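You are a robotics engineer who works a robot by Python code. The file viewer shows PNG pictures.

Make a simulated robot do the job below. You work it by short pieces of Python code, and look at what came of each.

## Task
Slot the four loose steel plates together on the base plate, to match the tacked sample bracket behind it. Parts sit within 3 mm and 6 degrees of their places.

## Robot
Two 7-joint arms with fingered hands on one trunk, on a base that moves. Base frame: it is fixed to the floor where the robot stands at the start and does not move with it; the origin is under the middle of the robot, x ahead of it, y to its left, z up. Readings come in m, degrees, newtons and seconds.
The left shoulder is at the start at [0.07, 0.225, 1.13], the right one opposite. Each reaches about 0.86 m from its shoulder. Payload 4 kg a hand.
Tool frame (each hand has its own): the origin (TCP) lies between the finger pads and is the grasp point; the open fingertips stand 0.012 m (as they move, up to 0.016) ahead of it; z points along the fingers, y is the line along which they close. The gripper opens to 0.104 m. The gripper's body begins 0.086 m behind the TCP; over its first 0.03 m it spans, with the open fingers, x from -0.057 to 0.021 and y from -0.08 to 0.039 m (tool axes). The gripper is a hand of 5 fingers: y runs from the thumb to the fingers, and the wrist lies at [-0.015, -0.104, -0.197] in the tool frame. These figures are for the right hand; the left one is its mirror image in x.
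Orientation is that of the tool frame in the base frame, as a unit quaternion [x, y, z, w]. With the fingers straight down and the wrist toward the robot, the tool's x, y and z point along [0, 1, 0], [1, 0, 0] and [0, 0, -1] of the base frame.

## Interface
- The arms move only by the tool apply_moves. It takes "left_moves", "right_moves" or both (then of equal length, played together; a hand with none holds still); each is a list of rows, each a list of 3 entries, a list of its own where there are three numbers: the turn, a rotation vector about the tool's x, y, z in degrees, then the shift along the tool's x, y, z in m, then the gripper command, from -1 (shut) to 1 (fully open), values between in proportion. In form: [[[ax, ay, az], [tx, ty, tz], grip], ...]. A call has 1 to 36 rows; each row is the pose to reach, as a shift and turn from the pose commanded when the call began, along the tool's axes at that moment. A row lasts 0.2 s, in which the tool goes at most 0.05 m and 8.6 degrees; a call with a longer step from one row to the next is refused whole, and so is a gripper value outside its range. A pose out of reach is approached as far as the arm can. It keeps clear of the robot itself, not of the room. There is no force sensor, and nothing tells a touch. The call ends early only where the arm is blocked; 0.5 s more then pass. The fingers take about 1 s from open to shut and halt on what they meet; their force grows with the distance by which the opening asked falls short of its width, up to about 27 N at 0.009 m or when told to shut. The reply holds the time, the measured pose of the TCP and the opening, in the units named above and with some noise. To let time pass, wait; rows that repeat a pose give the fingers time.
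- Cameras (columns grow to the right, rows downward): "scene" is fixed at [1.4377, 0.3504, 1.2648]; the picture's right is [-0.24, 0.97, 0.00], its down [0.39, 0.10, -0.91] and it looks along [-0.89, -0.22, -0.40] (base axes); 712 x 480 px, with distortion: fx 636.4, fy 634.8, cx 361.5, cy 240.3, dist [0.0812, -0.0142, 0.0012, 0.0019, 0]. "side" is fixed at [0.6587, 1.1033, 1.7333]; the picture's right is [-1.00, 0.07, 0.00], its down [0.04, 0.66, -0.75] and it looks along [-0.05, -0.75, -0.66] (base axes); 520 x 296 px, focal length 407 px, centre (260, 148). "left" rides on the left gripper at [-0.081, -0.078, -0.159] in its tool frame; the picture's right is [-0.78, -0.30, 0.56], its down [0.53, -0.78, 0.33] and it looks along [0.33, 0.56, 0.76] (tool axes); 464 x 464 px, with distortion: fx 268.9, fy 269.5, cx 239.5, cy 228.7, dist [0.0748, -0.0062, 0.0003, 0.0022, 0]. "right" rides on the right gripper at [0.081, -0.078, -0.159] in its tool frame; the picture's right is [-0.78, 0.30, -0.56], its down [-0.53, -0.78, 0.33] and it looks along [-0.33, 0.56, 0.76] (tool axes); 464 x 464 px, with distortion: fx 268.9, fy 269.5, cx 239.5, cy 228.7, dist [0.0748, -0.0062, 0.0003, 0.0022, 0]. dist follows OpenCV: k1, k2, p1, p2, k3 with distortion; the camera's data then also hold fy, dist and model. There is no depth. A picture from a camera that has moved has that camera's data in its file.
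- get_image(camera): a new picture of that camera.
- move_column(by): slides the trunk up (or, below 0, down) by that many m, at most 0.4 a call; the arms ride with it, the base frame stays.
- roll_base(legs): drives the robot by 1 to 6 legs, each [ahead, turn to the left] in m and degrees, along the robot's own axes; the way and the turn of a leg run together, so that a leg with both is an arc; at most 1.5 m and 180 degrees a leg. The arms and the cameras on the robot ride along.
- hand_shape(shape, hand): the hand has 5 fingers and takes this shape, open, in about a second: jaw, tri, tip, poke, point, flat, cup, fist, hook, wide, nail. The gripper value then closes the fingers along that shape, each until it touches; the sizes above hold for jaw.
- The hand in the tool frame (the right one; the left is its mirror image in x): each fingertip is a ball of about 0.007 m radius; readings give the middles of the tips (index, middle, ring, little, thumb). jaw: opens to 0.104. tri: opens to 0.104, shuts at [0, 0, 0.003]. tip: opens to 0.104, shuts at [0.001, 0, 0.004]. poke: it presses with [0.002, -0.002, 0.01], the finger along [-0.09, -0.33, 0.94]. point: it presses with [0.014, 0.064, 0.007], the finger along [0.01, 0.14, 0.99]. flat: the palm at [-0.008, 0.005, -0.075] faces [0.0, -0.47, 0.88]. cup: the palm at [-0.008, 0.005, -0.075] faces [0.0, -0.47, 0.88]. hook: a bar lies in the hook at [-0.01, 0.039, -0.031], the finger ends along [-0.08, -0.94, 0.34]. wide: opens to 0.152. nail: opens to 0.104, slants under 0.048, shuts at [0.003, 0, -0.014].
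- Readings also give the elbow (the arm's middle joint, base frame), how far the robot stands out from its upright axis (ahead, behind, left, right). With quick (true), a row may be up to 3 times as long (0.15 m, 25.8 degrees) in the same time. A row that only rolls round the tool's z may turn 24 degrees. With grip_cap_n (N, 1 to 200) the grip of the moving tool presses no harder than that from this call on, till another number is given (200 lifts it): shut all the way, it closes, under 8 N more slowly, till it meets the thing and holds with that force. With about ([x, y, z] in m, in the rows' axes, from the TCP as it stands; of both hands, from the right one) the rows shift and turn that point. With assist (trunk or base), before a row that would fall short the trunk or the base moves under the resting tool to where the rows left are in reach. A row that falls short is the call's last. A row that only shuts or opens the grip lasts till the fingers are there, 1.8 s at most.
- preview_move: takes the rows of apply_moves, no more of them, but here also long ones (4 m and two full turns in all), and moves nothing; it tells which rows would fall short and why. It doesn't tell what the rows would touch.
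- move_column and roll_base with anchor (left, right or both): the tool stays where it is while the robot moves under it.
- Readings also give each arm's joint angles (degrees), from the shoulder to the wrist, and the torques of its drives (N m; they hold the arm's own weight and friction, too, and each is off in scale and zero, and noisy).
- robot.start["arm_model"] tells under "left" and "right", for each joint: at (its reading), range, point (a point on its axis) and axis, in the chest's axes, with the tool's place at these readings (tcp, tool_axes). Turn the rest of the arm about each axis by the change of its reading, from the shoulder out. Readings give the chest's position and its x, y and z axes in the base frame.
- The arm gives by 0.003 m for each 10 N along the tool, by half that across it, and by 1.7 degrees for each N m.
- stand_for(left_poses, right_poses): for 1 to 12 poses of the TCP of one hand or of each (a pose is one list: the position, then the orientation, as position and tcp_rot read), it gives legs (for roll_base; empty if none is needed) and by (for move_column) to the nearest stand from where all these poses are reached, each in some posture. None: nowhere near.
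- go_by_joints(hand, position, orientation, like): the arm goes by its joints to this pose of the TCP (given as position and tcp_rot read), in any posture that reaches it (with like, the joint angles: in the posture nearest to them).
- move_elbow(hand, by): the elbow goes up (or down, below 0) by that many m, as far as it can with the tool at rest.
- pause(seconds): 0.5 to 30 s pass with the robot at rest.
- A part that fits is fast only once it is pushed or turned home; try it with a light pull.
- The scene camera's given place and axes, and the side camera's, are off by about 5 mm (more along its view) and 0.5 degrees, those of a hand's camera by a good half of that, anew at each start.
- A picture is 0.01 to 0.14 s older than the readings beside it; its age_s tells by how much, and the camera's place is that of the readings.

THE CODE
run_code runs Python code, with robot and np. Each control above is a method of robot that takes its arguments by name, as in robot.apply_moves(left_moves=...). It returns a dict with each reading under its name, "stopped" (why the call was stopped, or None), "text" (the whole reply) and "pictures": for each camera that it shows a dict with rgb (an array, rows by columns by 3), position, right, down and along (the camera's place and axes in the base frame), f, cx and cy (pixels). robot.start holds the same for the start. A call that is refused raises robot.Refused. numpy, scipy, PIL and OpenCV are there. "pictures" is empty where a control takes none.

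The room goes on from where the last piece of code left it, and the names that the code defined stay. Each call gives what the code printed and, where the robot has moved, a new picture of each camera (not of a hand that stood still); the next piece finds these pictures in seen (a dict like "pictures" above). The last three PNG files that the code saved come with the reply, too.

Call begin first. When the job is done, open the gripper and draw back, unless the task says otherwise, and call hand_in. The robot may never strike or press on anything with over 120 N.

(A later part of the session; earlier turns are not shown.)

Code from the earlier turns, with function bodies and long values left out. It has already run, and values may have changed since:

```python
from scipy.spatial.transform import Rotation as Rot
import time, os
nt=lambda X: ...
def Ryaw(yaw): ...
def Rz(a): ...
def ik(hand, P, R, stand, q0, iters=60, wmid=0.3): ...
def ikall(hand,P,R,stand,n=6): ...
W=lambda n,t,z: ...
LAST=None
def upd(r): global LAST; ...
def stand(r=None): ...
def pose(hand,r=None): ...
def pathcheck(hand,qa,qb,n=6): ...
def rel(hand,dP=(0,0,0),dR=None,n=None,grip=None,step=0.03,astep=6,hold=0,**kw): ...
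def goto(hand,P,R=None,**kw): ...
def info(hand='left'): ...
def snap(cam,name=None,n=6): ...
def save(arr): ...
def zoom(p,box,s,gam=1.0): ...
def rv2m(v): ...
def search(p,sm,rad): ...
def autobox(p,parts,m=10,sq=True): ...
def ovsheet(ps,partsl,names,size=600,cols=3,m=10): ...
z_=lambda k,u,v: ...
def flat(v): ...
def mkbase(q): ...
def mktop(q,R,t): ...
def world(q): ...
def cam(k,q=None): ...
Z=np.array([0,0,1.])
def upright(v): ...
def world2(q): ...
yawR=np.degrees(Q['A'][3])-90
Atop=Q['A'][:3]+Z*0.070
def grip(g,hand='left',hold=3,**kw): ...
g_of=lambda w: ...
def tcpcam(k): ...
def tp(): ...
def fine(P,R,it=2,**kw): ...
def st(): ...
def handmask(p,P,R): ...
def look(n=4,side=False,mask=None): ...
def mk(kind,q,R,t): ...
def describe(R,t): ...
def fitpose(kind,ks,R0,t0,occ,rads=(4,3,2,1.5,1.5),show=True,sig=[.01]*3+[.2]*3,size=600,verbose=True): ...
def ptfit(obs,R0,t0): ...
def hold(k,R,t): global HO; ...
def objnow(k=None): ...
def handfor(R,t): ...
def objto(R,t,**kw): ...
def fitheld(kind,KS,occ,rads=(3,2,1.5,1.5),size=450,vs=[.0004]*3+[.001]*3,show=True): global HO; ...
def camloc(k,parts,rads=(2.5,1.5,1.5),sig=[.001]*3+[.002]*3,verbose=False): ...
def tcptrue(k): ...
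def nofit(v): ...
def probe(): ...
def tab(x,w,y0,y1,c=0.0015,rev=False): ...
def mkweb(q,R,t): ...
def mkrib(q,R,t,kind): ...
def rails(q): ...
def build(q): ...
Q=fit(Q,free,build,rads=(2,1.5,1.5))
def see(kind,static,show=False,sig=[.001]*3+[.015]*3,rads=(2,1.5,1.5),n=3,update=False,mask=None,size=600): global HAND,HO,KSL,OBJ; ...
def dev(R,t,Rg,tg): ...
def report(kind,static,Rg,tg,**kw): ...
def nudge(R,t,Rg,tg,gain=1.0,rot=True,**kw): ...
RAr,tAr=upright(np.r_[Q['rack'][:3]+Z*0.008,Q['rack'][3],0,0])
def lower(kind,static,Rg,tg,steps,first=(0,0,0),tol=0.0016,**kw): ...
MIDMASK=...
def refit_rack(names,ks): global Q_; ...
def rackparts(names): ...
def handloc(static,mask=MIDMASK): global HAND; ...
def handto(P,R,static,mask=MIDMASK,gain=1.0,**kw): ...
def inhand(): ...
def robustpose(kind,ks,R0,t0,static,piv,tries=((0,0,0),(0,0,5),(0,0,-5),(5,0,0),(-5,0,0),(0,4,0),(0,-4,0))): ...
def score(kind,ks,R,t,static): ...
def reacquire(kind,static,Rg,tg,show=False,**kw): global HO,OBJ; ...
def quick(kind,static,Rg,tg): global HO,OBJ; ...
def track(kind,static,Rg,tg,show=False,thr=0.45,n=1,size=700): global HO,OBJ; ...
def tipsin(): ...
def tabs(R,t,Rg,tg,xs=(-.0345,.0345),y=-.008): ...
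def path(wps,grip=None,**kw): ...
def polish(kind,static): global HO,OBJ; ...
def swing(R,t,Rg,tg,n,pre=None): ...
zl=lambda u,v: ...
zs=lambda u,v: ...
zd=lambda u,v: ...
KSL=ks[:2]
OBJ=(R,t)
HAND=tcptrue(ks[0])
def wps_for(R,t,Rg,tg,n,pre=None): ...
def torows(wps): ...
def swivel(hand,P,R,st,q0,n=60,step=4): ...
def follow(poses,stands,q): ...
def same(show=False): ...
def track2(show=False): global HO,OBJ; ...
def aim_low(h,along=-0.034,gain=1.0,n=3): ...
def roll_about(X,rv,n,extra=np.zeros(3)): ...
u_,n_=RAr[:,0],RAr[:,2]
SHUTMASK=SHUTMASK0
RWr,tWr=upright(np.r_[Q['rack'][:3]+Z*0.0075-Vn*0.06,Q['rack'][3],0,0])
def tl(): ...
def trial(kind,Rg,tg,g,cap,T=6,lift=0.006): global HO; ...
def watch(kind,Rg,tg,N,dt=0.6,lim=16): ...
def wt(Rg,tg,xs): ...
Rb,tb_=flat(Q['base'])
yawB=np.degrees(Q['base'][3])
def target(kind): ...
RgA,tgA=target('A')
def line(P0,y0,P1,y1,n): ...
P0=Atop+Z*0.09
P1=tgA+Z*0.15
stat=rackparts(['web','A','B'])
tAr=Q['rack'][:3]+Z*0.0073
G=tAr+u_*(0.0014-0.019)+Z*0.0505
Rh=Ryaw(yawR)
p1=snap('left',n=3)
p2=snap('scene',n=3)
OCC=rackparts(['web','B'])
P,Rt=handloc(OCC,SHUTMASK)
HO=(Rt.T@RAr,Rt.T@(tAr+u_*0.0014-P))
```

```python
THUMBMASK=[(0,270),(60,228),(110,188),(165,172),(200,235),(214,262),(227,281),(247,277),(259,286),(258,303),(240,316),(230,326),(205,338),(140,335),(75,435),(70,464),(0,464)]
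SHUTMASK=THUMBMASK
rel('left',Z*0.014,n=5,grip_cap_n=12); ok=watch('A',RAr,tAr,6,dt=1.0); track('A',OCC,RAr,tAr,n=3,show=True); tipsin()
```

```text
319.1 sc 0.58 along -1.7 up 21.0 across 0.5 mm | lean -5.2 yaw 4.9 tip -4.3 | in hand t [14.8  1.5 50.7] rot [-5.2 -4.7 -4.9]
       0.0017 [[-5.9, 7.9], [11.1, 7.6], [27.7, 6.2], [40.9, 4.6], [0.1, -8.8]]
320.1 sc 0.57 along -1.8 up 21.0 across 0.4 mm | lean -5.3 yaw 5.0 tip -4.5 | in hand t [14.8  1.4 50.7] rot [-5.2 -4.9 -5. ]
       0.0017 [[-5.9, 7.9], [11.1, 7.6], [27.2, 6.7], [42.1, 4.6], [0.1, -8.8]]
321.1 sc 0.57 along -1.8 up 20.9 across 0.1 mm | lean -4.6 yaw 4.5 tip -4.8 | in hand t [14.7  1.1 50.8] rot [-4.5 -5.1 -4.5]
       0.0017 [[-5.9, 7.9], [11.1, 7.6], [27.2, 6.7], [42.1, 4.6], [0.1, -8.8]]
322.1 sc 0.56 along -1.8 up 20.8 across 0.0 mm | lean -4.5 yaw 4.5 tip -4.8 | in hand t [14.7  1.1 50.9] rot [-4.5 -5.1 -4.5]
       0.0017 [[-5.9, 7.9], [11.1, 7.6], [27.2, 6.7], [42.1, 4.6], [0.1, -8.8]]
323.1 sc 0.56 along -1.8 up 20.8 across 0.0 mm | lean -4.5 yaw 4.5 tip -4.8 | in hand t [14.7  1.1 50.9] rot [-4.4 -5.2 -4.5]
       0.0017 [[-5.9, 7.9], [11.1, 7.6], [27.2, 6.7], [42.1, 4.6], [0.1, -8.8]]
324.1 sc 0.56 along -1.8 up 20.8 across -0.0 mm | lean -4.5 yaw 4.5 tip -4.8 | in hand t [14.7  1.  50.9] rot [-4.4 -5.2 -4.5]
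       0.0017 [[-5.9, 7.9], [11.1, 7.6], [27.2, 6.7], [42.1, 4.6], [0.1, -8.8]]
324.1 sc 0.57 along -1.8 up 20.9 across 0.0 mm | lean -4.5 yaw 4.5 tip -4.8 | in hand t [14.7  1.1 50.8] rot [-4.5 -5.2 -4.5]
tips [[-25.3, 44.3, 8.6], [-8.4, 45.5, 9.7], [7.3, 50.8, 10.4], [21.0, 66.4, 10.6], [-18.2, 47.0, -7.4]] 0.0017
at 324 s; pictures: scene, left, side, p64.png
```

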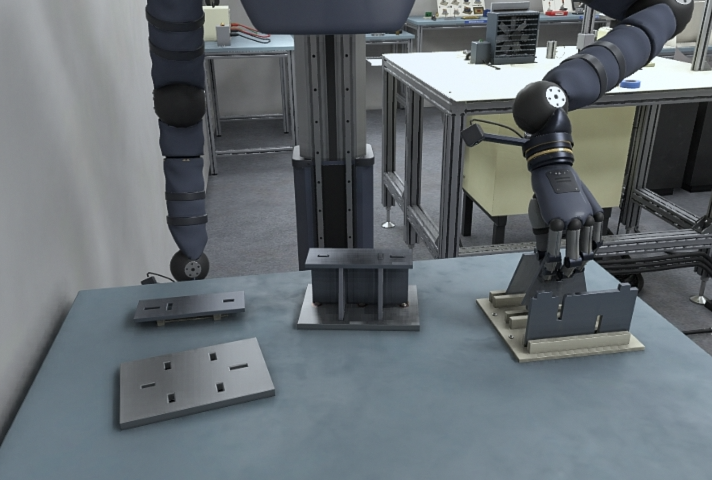

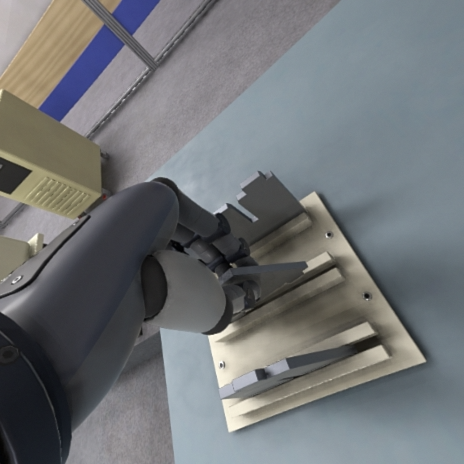

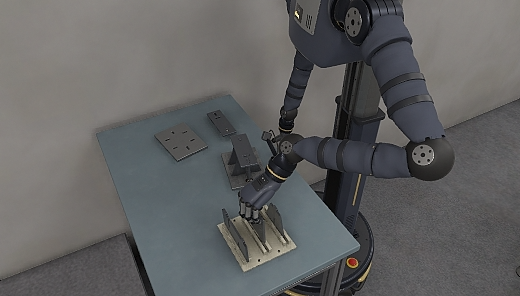

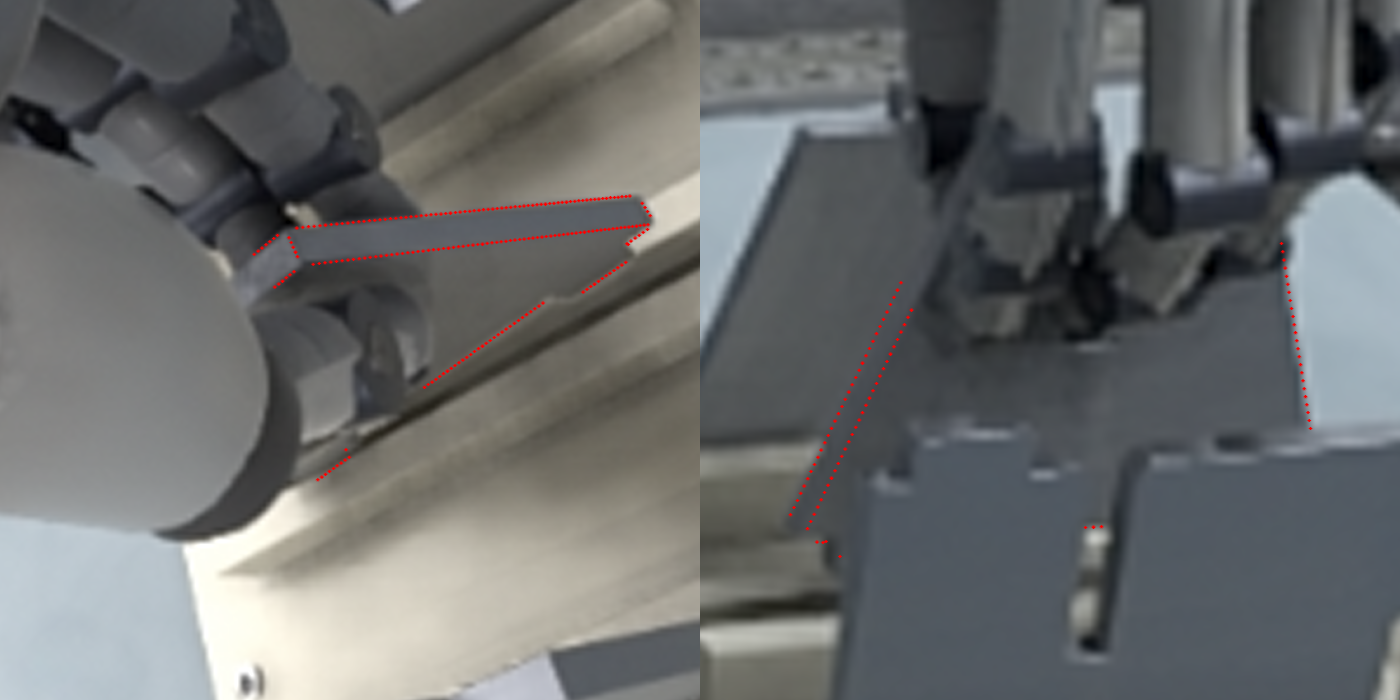

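```python
def glide(R,t,Rg,tg,n,Pn=None):
    """smooth move of the held part from (R,t) to (Rg,tg)"""
    dR=Rot.from_matrix(Rg@R.T).as_rotvec(); P=HAND[0] if Pn is None else Pn; wps=[]
    for s in np.arange(1,n+1)/n:
        s=0.5*s+0.5*(3*s*s-2*s**3); m=rv2m(dR*s); wps.append((t+(tg-t)*s+m@(P-t)-P,m))
    r=path(wps)
    if 'out of reach' in r['text']: print([l for l in r['text'].split('\n') if 'reach' in l])
    return r
def carry(Rg,tg,n):
    P,Rt=tp(); return glide(Rt@HO[0],P+Rt@HO[1],Rg,tg,n,Pn=P)
ref=snap('left',n=2); refbox=(190,220,350,380)
carry(RAr,tAr+Z*0.105,10); same()
carry(Rz(-25)@RAr,np.array([0.80,0.28,0.918]),16); same(); info()
carry(RgA,tgA+Z*0.05,22); same(True); info()
Pw=world2(Q); BST={'base':Pw['base'],'top':Pw['top']}; OCC=BST
track('A',OCC,RgA,tgA,n=3,show=True); tipsin()
```

```text
tips [[-5.9, 7.9, 3.9], [11.1, 7.6, 4.2], [0.1, -8.8, 3.0]]
tips [[-5.9, 7.9, 3.9], [11.1, 7.6, 4.2], [0.1, -8.8, 3.0]]
left p [0.8034 0.2581 0.9656] nt [ 0.8383 -0.0968] yaw -4.8 z [-0.072  0.091 -0.993] q [38.5, 32.4, -58.4, 108.4, 26.6, -77.2, 36.5] elb [0.63 0.22 1.13] w 0.0016
tips [[-5.9, 7.9, 3.9], [11.1, 7.6, 4.2], [0.1, -8.8, 3.0]]
left p [ 0.8328 -0.0002  0.9063] nt [ 0.7583 -0.3442] yaw -60.8 z [ 0.029  0.121 -0.992] q [48.0, 1.2, -76.6, 75.9, 47.3, -57.2, -10.4] elb [0.67 0.04 1.13] w 0.0017
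335.3 sc 0.69 along -8.8 up 44.6 across -5.2 mm | lean 5.5 yaw 1.0 tip -8.8 | in hand t [ 7.8 -1.8 53.8] rot [  0.3 -14.   -5.1]
tips [[-26.1, 45.1, 7.7], [-9.6, 48.9, 8.9], [4.9, 57.4, 8.9], [16.3, 73.9, 8.3], [-19.0, 47.5, -8.5]] 0.0017
at 335 s; pictures: scene, left, side, p65.png, p66.png
```

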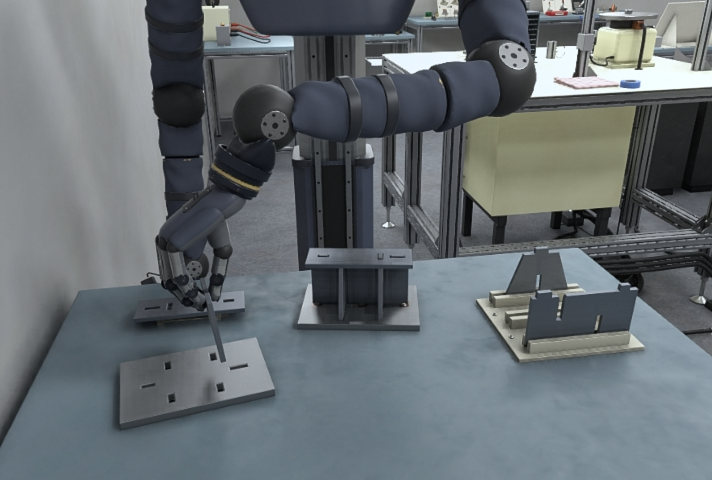

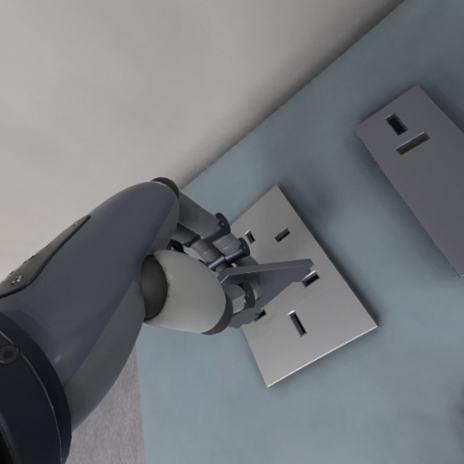

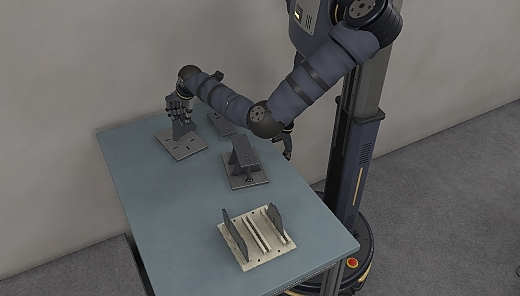

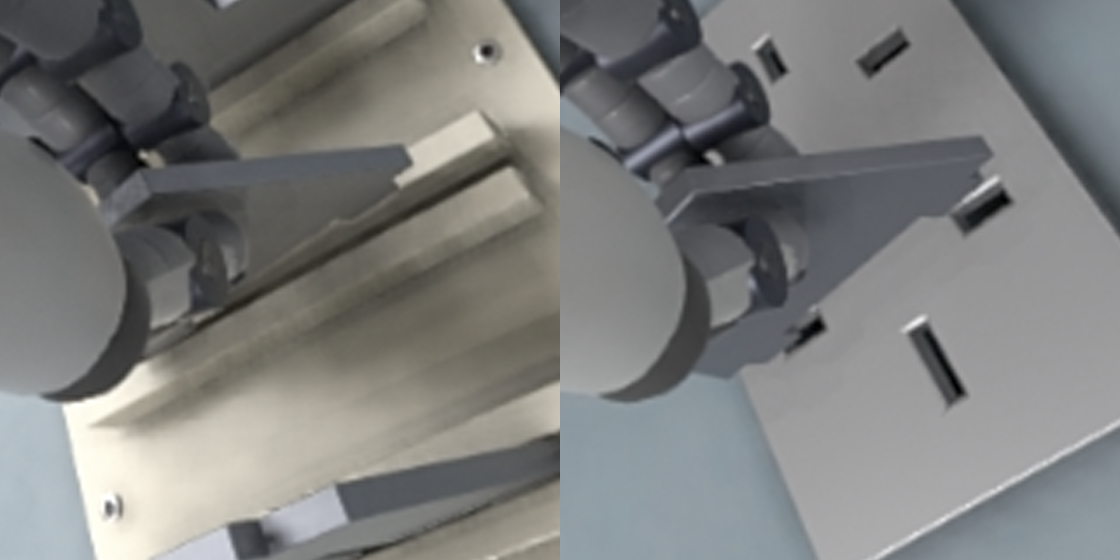

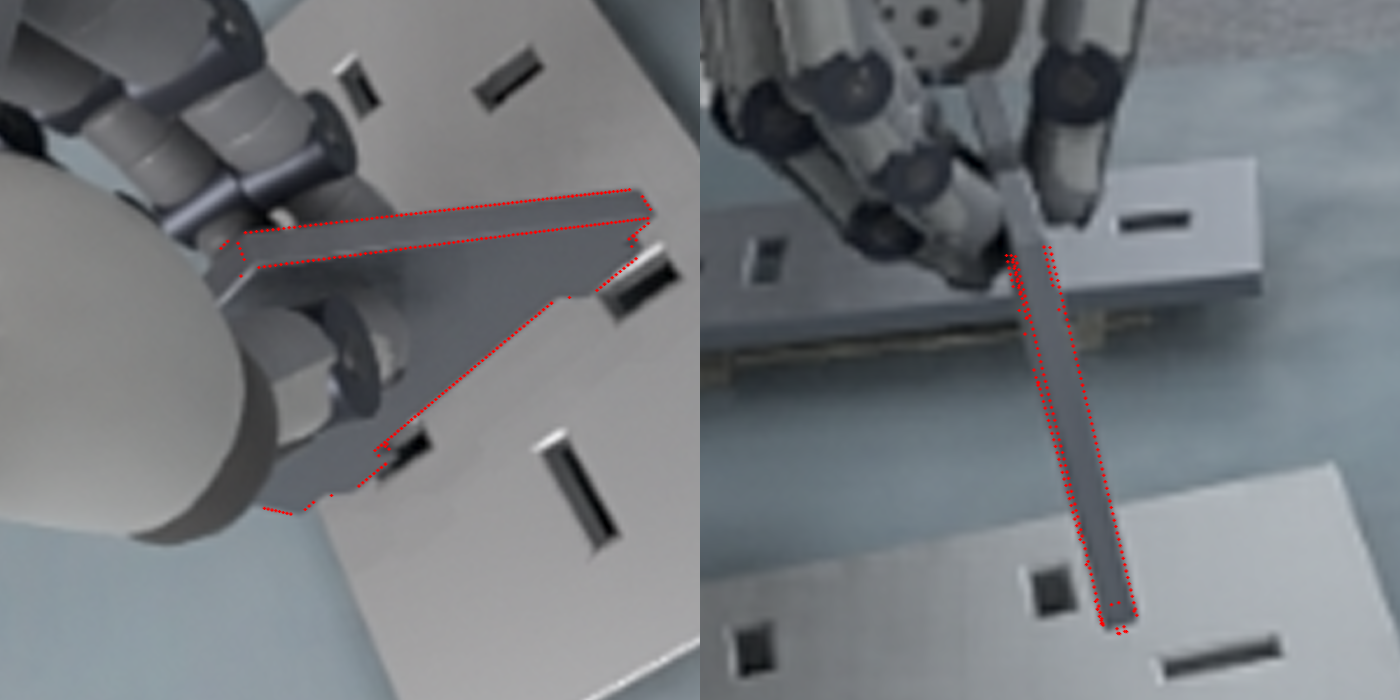

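```python
AX=(-.0345,.0345)
Rg2=RgA@rv2m(np.radians([0,0,-2]))
glide(*OBJ,Rg2,tgA+Z*0.016,8); track('A',OCC,RgA,tgA,n=2); wt(RgA,tgA,AX)
def tabaim(Rg,tg,xs,h,gain=0.7,tipgoal=0,rot=True,n=2):
    R,t=OBJ; Rg2=Rg@rv2m(np.radians([0,0,tipgoal])); dR=rv2m(Rot.from_matrix(Rg2@R.T).as_rotvec()*gain) if rot else np.eye(3)
    X=t+R@np.array([np.mean(xs),-.008,0]); Xg=tg+Rg@np.array([np.mean(xs),-.008+h,0]); d=Xg-X; d[:2]*=gain; P=HAND[0]
    return rel('left',X+d+dR@(P-X)-P,dR,n=n)
tabaim(RgA,tgA,AX,0.0125,tipgoal=-1); track('A',OCC,RgA,tgA,n=2,show=True); wt(RgA,tgA,AX); tipsin()
```

```text
337.4 sc 0.69 along -1.7 up 15.8 across -1.0 mm | lean 0.4 yaw 0.4 tip -3.4 | in hand t [ 5.8 -2.4 54.2] rot [  0.9 -15.8  -5.4]
      tabs [[-36.6, 17.9, -0.8], [32.3, 13.8, -1.4]]
338.0 sc 0.69 along -0.2 up 13.0 across -0.3 mm | lean 0.5 yaw 0.1 tip -1.9 | in hand t [ 5.8 -2.3 54.5] rot [  0.9 -16.   -5.4]
      tabs [[-35.0, 14.1, -0.3], [34.0, 11.8, -0.4]]
tips [[-26.0, 45.4, 7.6], [-9.7, 49.8, 8.9], [4.5, 58.8, 8.9], [15.3, 75.8, 8.2], [-19.0, 47.9, -8.5]] 0.0017
at 338 s; pictures: scene, left, side, p67.png
```

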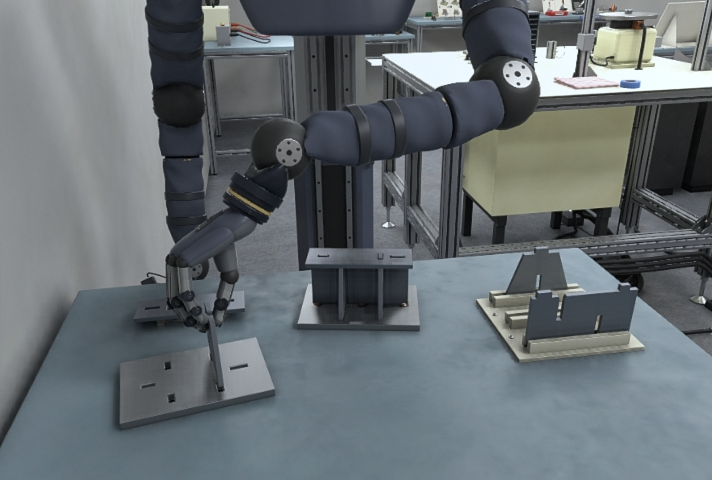

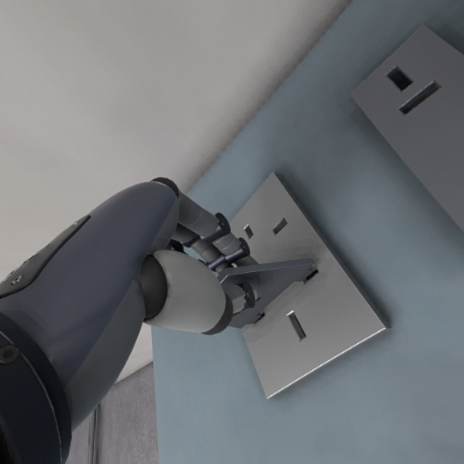

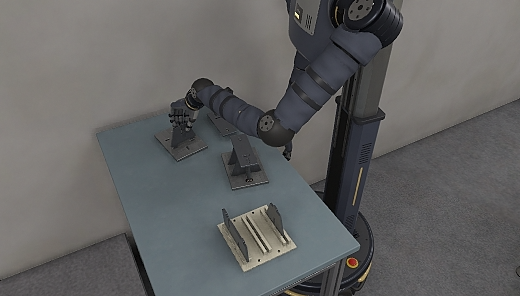

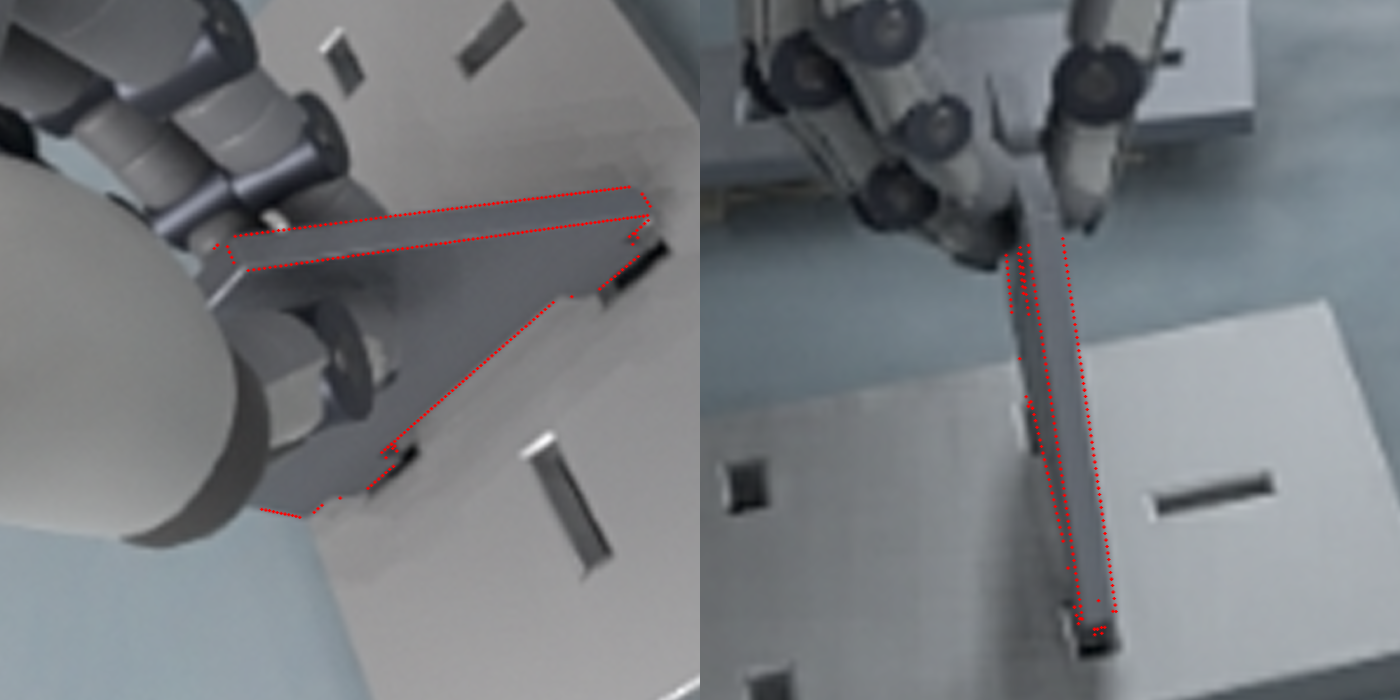

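```python
def descend(kind,Rg,tg,xs,steps,first=np.zeros(3),**kw):
    for i,s in enumerate(steps):
        z0=OBJ[1][2]; rel('left',-Z*s+(first if i==0 else 0),n=2); track(kind,OCC,Rg,tg,n=2,**kw); wt(Rg,tg,xs)
        if z0-OBJ[1][2]<0.4*s: print('did not follow'); return False
    return True
descend('A',RgA,tgA,AX,[.0035,.003,.003,.003],first=RgA@np.array([0.0004,0,0.0002]))
ovsheet([cam(k) for k in KSL],[dict({k:nofit(v) for k,v in OCC.items()},A=mk('A',Q,*OBJ))]*2,['A'],size=700)
```

```text
338.7 sc 0.69 along -0.2 up 9.2 across 0.6 mm | lean 0.7 yaw 0.3 tip -2.2 | in hand t [ 5.5 -2.6 54.8] rot [  1.2 -16.3  -5.6]
      tabs [[-34.9, 10.6, 0.7], [34.0, 7.9, 0.3]]
339.6 sc 0.71 along -0.0 up 6.6 across 0.6 mm | lean 0.1 yaw 0.6 tip -1.9 | in hand t [ 6.2 -2.2 54.8] rot [  0.8 -15.9  -6. ]
      tabs [[-34.8, 7.7, 0.9], [34.2, 5.4, 0.2]]
340.2 sc 0.68 along 0.5 up 4.8 across 0.6 mm | lean 0.0 yaw 0.5 tip -2.0 | in hand t [ 5.8 -2.2 54.6] rot [  0.6 -16.1  -5.9]
      tabs [[-34.3, 6.1, 0.9], [34.7, 3.6, 0.3]]
340.9 sc 0.66 along 0.3 up 1.7 across 0.3 mm | lean 0.7 yaw 0.1 tip -1.5 | in hand t [ 6.3 -2.8 54.2] rot [  1.2 -15.7  -5.5]
      tabs [[-34.4, 2.7, 0.3], [34.6, 0.8, 0.1]]
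at 341 s; pictures: scene, left, side, p68.png
```

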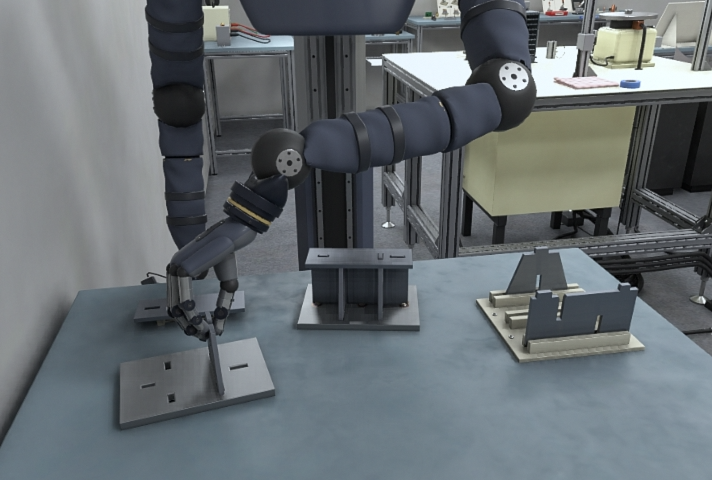

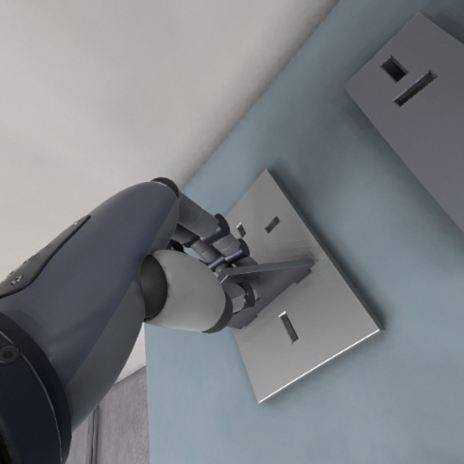

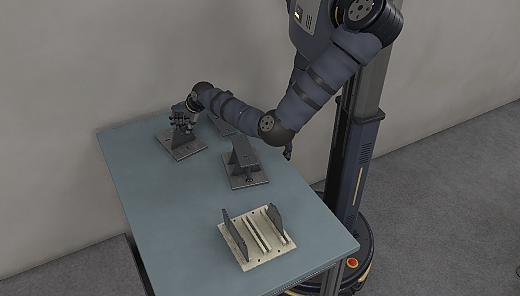

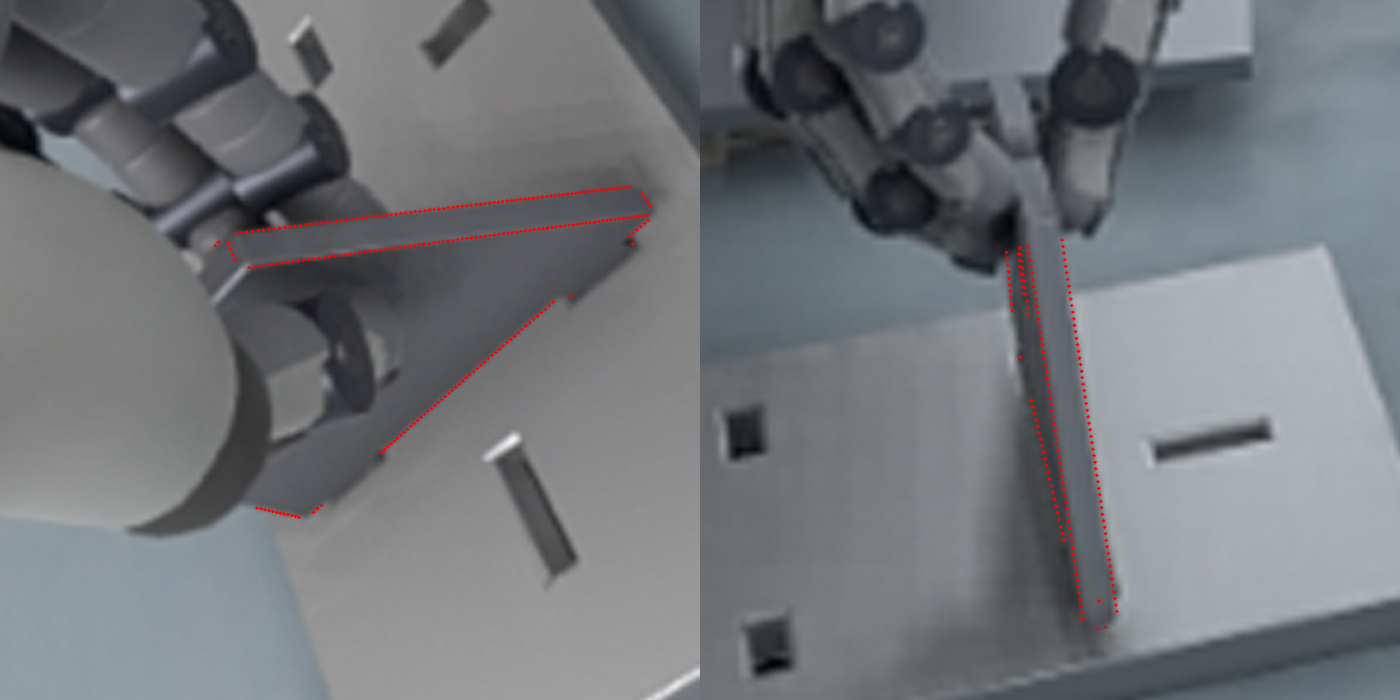

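```python
rel('left',-Z*0.003+RgA[:,0]*-0.001,n=2); track('A',OCC,RgA,tgA,n=2); wt(RgA,tgA,AX)
if tabs(*OBJ,RgA,tgA,AX)[:,1].max()<0.0015:
    grip(g_of(0.012),hold=2); tl(); grip(g_of(0.03),hold=1); tl()
    rel('left',Z*0.05,n=6)
    RA,tA=OBJ
    ks=look(mask=MIDMASK); camloc(ks[0],dict(BST,A=nofit(mk('A',Q,RA,tA))))
    RA,tA=fitpose('A',ks,RA,tA,BST,size=700); print(dev(RA,tA,RgA,tgA))
```

```text
341.7 sc 0.62 along 2.5 up 3.1 across -0.6 mm | lean 1.7 yaw -0.5 tip -1.4 | in hand t [ 6.7 -3.7 51.7] rot [  2.2 -15.7  -4.7]
      tabs [[-32.1, 3.9, -1.2], [36.8, 2.2, -0.6]]
at 342 s; pictures: scene, side
```

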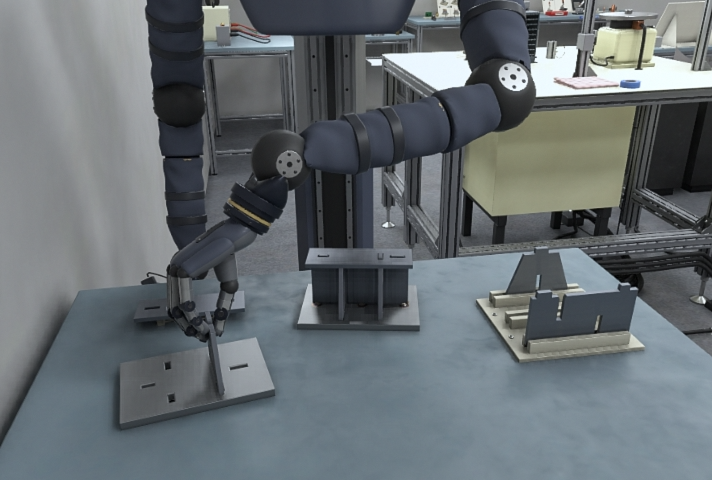

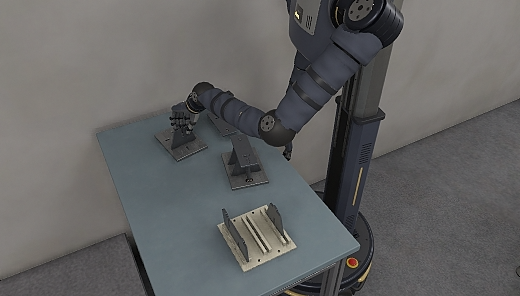

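```python
rel('left',Z*0.0015+RgA[:,0]*0.0005,n=1)
grip(g_of(0.012),hold=2); tl(); grip(g_of(0.03),hold=1); tl()
rel('left',Z*0.05,n=6)
ks=look(mask=MIDMASK); camloc(ks[0],dict(BST,A=nofit(mk('A',Q,RgA,tgA))))
RA,tA=fitpose('A',ks,RgA,tgA,BST,size=800,sig=[.002]*3+[.05]*3); print(dev(RA,tA,RgA,tgA))
```

```text
343.7 0.0107 [[-6.6, 13.3, 4.3], [11.1, 13.3, 4.1], [27.5, 12.8, -1.1], [43.0, 15.8, -11.7], [-0.6, -14.4, 2.8]]
344.9 0.0269 [[-5.8, 21.9, 3.5], [10.6, 22.9, 3.6], [28.6, 22.5, 0.0], [43.1, 23.7, -11.5], [-0.3, -22.5, 3.5]]
n 298 wrms 0.27 inl 0.88
sd [ 0.8  0.3  0.5  6.7 13.6  4. ]
along 1.0 up -1.6 across 0.6 mm | lean -0.5 yaw 0.3 tip 0.0
at 347 s; pictures: scene, left, side, p69.png
```

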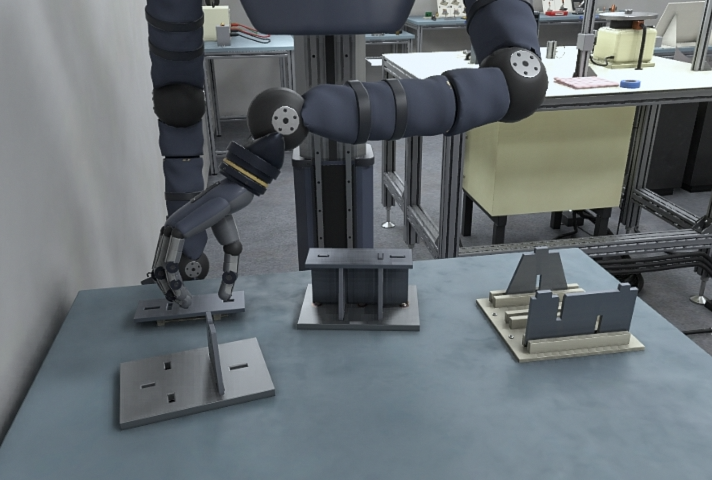

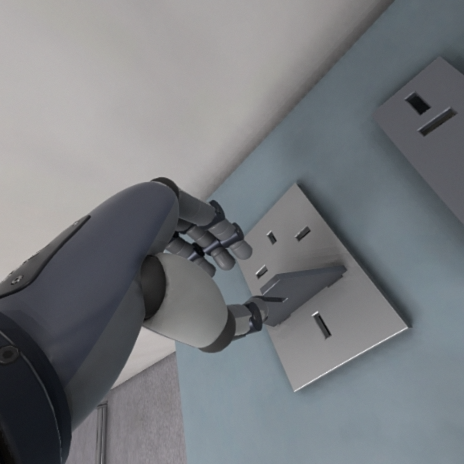

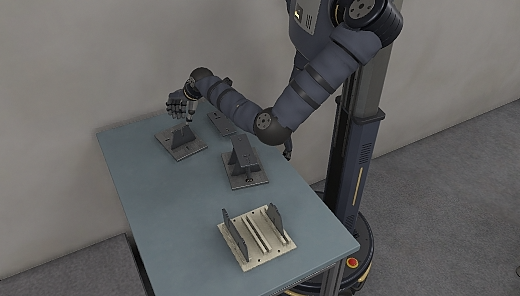

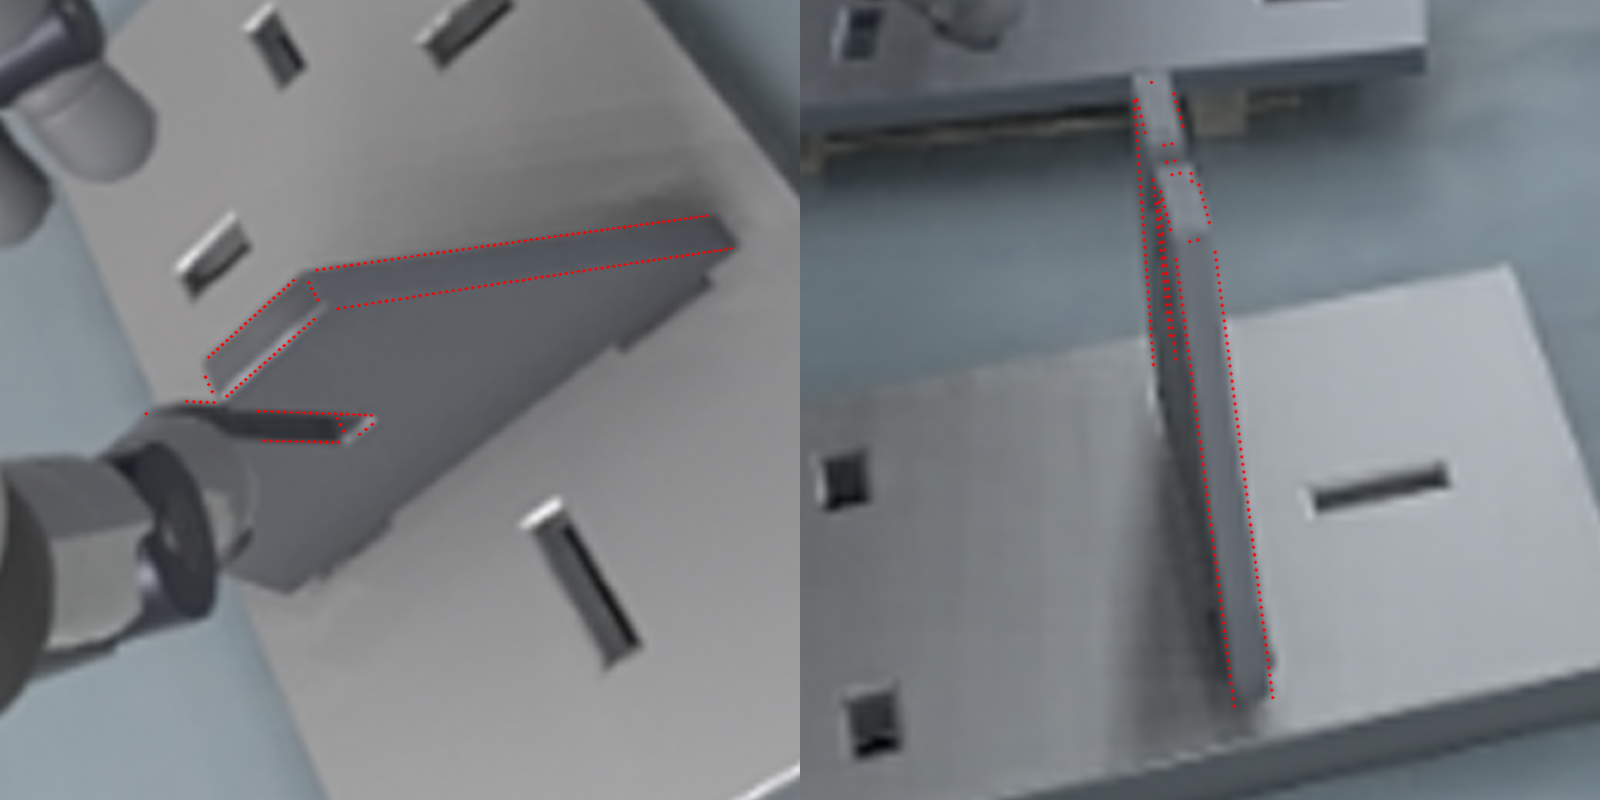

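```python
RgW,tgW=target('web')
Pw0=tWr+u_*0.005+Z*0.053; Pw1=tgW+Rb[:,0]*0.005+Z*0.053
ps=line(Pw0,yawR+180,Pw0,yawR+180,1)+line(Pw0,yawR+180,Pw0+Z*0.10,yawR+180,2)+line(Pw0+Z*0.10,yawR+180,Pw1+Z*0.10,yawB+90,8)+line(Pw1+Z*0.10,yawB+90,Pw1,yawB+90,2)
t0=time.time()
for st0 in [(0.32,-0.12,17),(0.32,-0.12,-13),(0.32,-0.12,-30),(0.39,-0.15,-13),(0.39,-0.15,-30),(0.42,-0.17,-20)]:
  for z in (1.25,1.35):
    st_=(*W(st0[0],st0[1],0)[:2],st0[2],z); best=None
    for q,_,_,_ in ikall('left',*ps[0],st_,8)[:4]:
        o=follow(ps,[st_]*len(ps),q); m=min(x[1] if x[2]<0.002 else -1 for x in o)
        if best is None or m>best[0]: best=(m,[x[1] if x[2]<0.002 else -1 for x in o],o[0][0],o[-1][0])
    print(st0,z,best)
print(time.time()-t0)
```

```text
(0.32, -0.12, 17) 1.25 (-1, [20, 16, 12, 15, 18, 21, 22, 23, 22, 9, -1, -1, -1], array([  77.,   46., -104.,   79.,  -71.,   95.,   38.]), array([ 71., -23., -99.,   2., -61.,  96.,  52.]))
(0.32, -0.12, 17) 1.35 (-1, [26, 22, 18, 20, 22, 24, 25, 25, 18, -1, -1, -1, -1], array([  64.,   39., -100.,   64.,  -77.,   89.,   31.]), array([ 63., -14., -97.,  25., -69.,  84.,  59.]))
(0.32, -0.12, -13) 1.25 (11, [35, 31, 28, 24, 17, 11, 11, 12, 15, 17, 20, 24, 28], array([ 17.,  93., -55., 100., -67.,  80.,  35.]), array([ 62.,  23., -74.,  65., -78.,  87.,  82.]))
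(0.32, -0.12, -13) 1.35 (21, [38, 37, 35, 30, 25, 22, 21, 21, 22, 24, 25, 29, 32], array([ 12.,  79., -55.,  86., -75.,  77.,  32.]), array([ 54.,  15., -73.,  47., -84.,  83.,  69.]))
(0.32, -0.12, -30) 1.25 (1, [28, 32, 30, 29, 27, 22, 15, 9, 5, 3, 1, 3, 5], array([ 75.,  27., 119., 102.,  71.,  81., -72.]), array([ 95., -18., 135.,  84.,  80.,  84.,   3.]))
(0.32, -0.12, -30) 1.35 (24, [52, 43, 35, 36, 35, 34, 36, 31, 25, 24, 24, 28, 33], array([ -2.,  95., -74.,  89., -42.,  51.,  10.]), array([ 36.,  39., -51.,  70., -90.,  82.,  78.]))
(0.39, -0.15, -13) 1.25 (19, [32, 27, 24, 20, 19, 19, 22, 22, 22, 23, 25, 30, 34], array([ 31., 103., -80., 112., -68.,  70.,  34.]), array([ 57.,  30., -74.,  86., -81.,  81.,  95.]))
(0.39, -0.15, -13) 1.35 (23, [23, 25, 26, 29, 27, 27, 30, 32, 31, 31, 31, 35, 38], array([  23.,   88.,  -81.,   99.,  109.,  -61., -149.]), array([ 48.,  24., -73.,  71.,  92., -77., -96.]))
(0.39, -0.15, -30) 1.25 (10, [16, 16, 10, 15, 14, 12, 12, 15, 20, 26, 35, 38, 42], array([  61.,  123., -119.,  112.,  111.,  -66., -156.]), array([ 54.,  56., -77., 102., 105., -68., -82.]))
(0.39, -0.15, -30) 1.35 (21, [46, 38, 32, 27, 23, 21, 21, 24, 28, 29, 28, 32, 37], array([  4.,  98., -90.,  98., -40.,  38.,   5.]), array([ 26.,  42., -48.,  88., -94.,  78.,  89.]))
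(0.42, -0.17, -20) 1.25 (9, [28, 23, 17, 14, 11, 9, 11, 14, 19, 19, 21, 26, 31], array([ 15., 113., -85., 116., -58.,  51.,  21.]), array([ 41.,  39., -59., 101., -90.,  84., 103.]))
(0.42, -0.17, -20) 1.35 (19, [42, 34, 28, 23, 20, 19, 20, 23, 28, 31, 31, 35, 40], array([ 10.,  96., -85., 102., -61.,  45.,  21.]), array([ 37.,  35., -64.,  87., -93.,  75.,  91.]))
14.71442985534668
at 347 s; pictures: none, as the robot has not moved
```

```python
rel('left',Z*0.07,step=0.02)
goto('left',W(0.80,0.13,1.05),Ryaw(10),step=0.03); info()
r=upd(robot.roll_base(legs=[[0,-30.5]])); print(r['robot x, y, heading']); info(); info('right')
Pt=Pw0+Z*0.15; Rt=Ryaw(yawR+180)
q,err,mg,el=ik('left',Pt,Rt,stand(),[12,79,-55,86,-75,77,32]); print(q.round(0),err,mg,nt(el))
pathcheck('left',LAST['left_joint angles'],q,7)
```

```text
left p [0.6799 0.4481 1.0502] nt [0.8043 0.1272] yaw 9.7 z [-0.004 -0.002 -1.   ] q [23.8, 79.6, -40.0, 128.0, 46.9, -55.6, 46.4] elb [0.5  0.4  1.29] w 0.0273
[0.3476, 0.0138, -13.4]
left p [0.8529 0.2197 1.0492] nt [ 0.8675 -0.1523] yaw -20.9 z [-0.004  0.002 -1.   ] q [23.7, 79.6, -40.1, 128.2, 46.7, -55.6, 46.5] elb [0.75 0.23 1.28] w 0.0273
right p [ 0.3659 -0.2836  0.5217] nt [ 0.2161 -0.4094] yaw 137.0 z [ 0.657 -0.297 -0.692] q [-22.8, 9.5, -12.1, 37.5, -97.1, 6.8, -46.0] elb [ 0.12 -0.32  1.04] w 0.1039
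[ -2. 107. -41. 104. -56.  76.  29.] 3.1729233736086254e-16 39.350202420355984 [0.7253 0.2452 1.4305]
0.0 elbow [0.747 0.232 1.287] wrist [ 0.805 -0.07   1.246] tcp [ 0.867 -0.155  1.049] z [-0.  0. -1.]
0.17 elbow [0.739 0.244 1.308] wrist [ 0.825 -0.044  1.229] tcp [ 0.923 -0.166  1.069] z [ 0.33 -0.01 -0.94]
0.33 elbow [0.733 0.252 1.331] wrist [ 0.843 -0.014  1.216] tcp [ 0.937 -0.169  1.085] z [ 0.55 -0.06 -0.83]
0.5 elbow [0.729 0.256 1.356] wrist [0.86  0.017 1.207] tcp [ 0.913 -0.156  1.076] z [ 0.62 -0.16 -0.76]
0.67 elbow [0.726 0.257 1.381] wrist [0.875 0.05  1.204] tcp [ 0.869 -0.106  1.044] z [ 0.53 -0.25 -0.81]
0.83 elbow [0.725 0.253 1.406] wrist [0.889 0.082 1.206] tcp [ 0.825 -0.008  1.012] z [ 0.31 -0.22 -0.93]
1.0 elbow [0.725 0.245 1.431] wrist [0.903 0.112 1.214] tcp [0.799 0.127 1.016] z [ 0.  0. -1.]
at 354 s; pictures: scene, right, left, side
```

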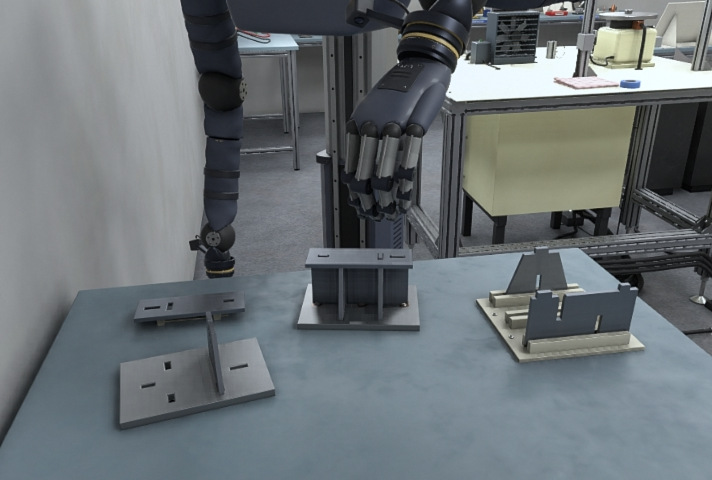

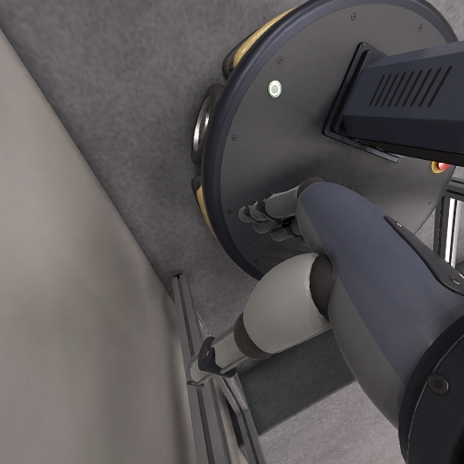

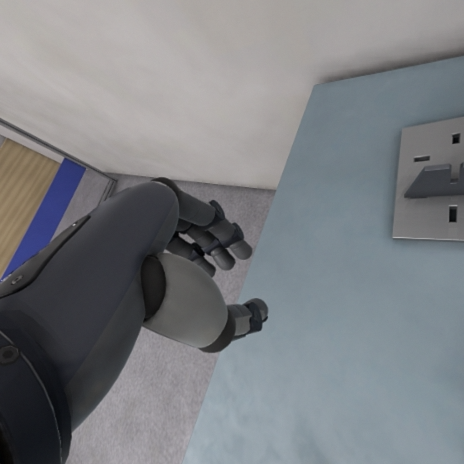

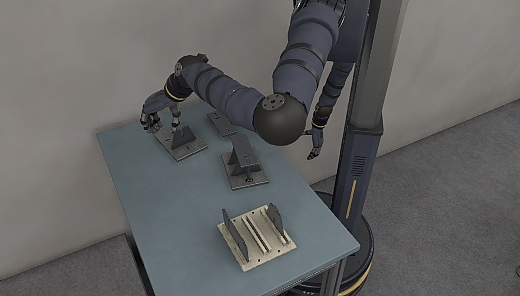

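```python
Pt=Pw0+Z*0.17; q,err,mg,el=ik('left',Pt,Rt,stand(),q)
r=upd(robot.go_by_joints(hand='left',position=list(map(float,Pt)),orientation=list(map(float,Rot.from_matrix(Rt).as_quat())),like=list(map(float,q)))); info()
goto('left',Pw0+Z*0.07,Rt,step=0.02); info()
w=[(p_-pose('left')[0],r_@pose('left')[1].T) for p_,r_ in ps]
print(robot.preview_move(left_moves=torows(w))['text'][:300])
ks=look(mask=MIDMASK); refit_rack(['web','B'],ks)
```

```text
left p [0.6747 0.4454 1.0355] nt [0.7984 0.1269] yaw -155.7 z [ 0. -0. -1.] q [-5.6, 111.6, -38.7, 105.7, -51.5, 74.5, 27.1] elb [0.72 0.24 1.45] w 0.0273
left p [0.6763 0.4463 0.9356] nt [0.8003 0.1271] yaw -155.7 z [ 0.001 -0.003 -1.   ] q [-12.7, 92.2, -30.6, 96.1, -67.1, 76.4, 31.5] elb [0.73 0.26 1.35] w 0.0273
every row is in reach
left fingertips at the last pose, as now bent (base frame): [[0.838, -0.01, 0.859], [0.848, -0.024, 0.859], [0.857, -0.038, 0.863], [0.864, -0.052, 0.875], [0.879, 0.01, 0.86]]
n 1600 wrms 0.23 inl 0.91
web along 0.6 up -0.5 across -0.1 mm | lean 3.7 yaw 0.1 tip 0.1
B along -0.3 up -0.6 across 0.3 mm | lean 0.0 yaw 0.0 tip -0.1
at 359 s; pictures: scene, left, side, p70.png
```

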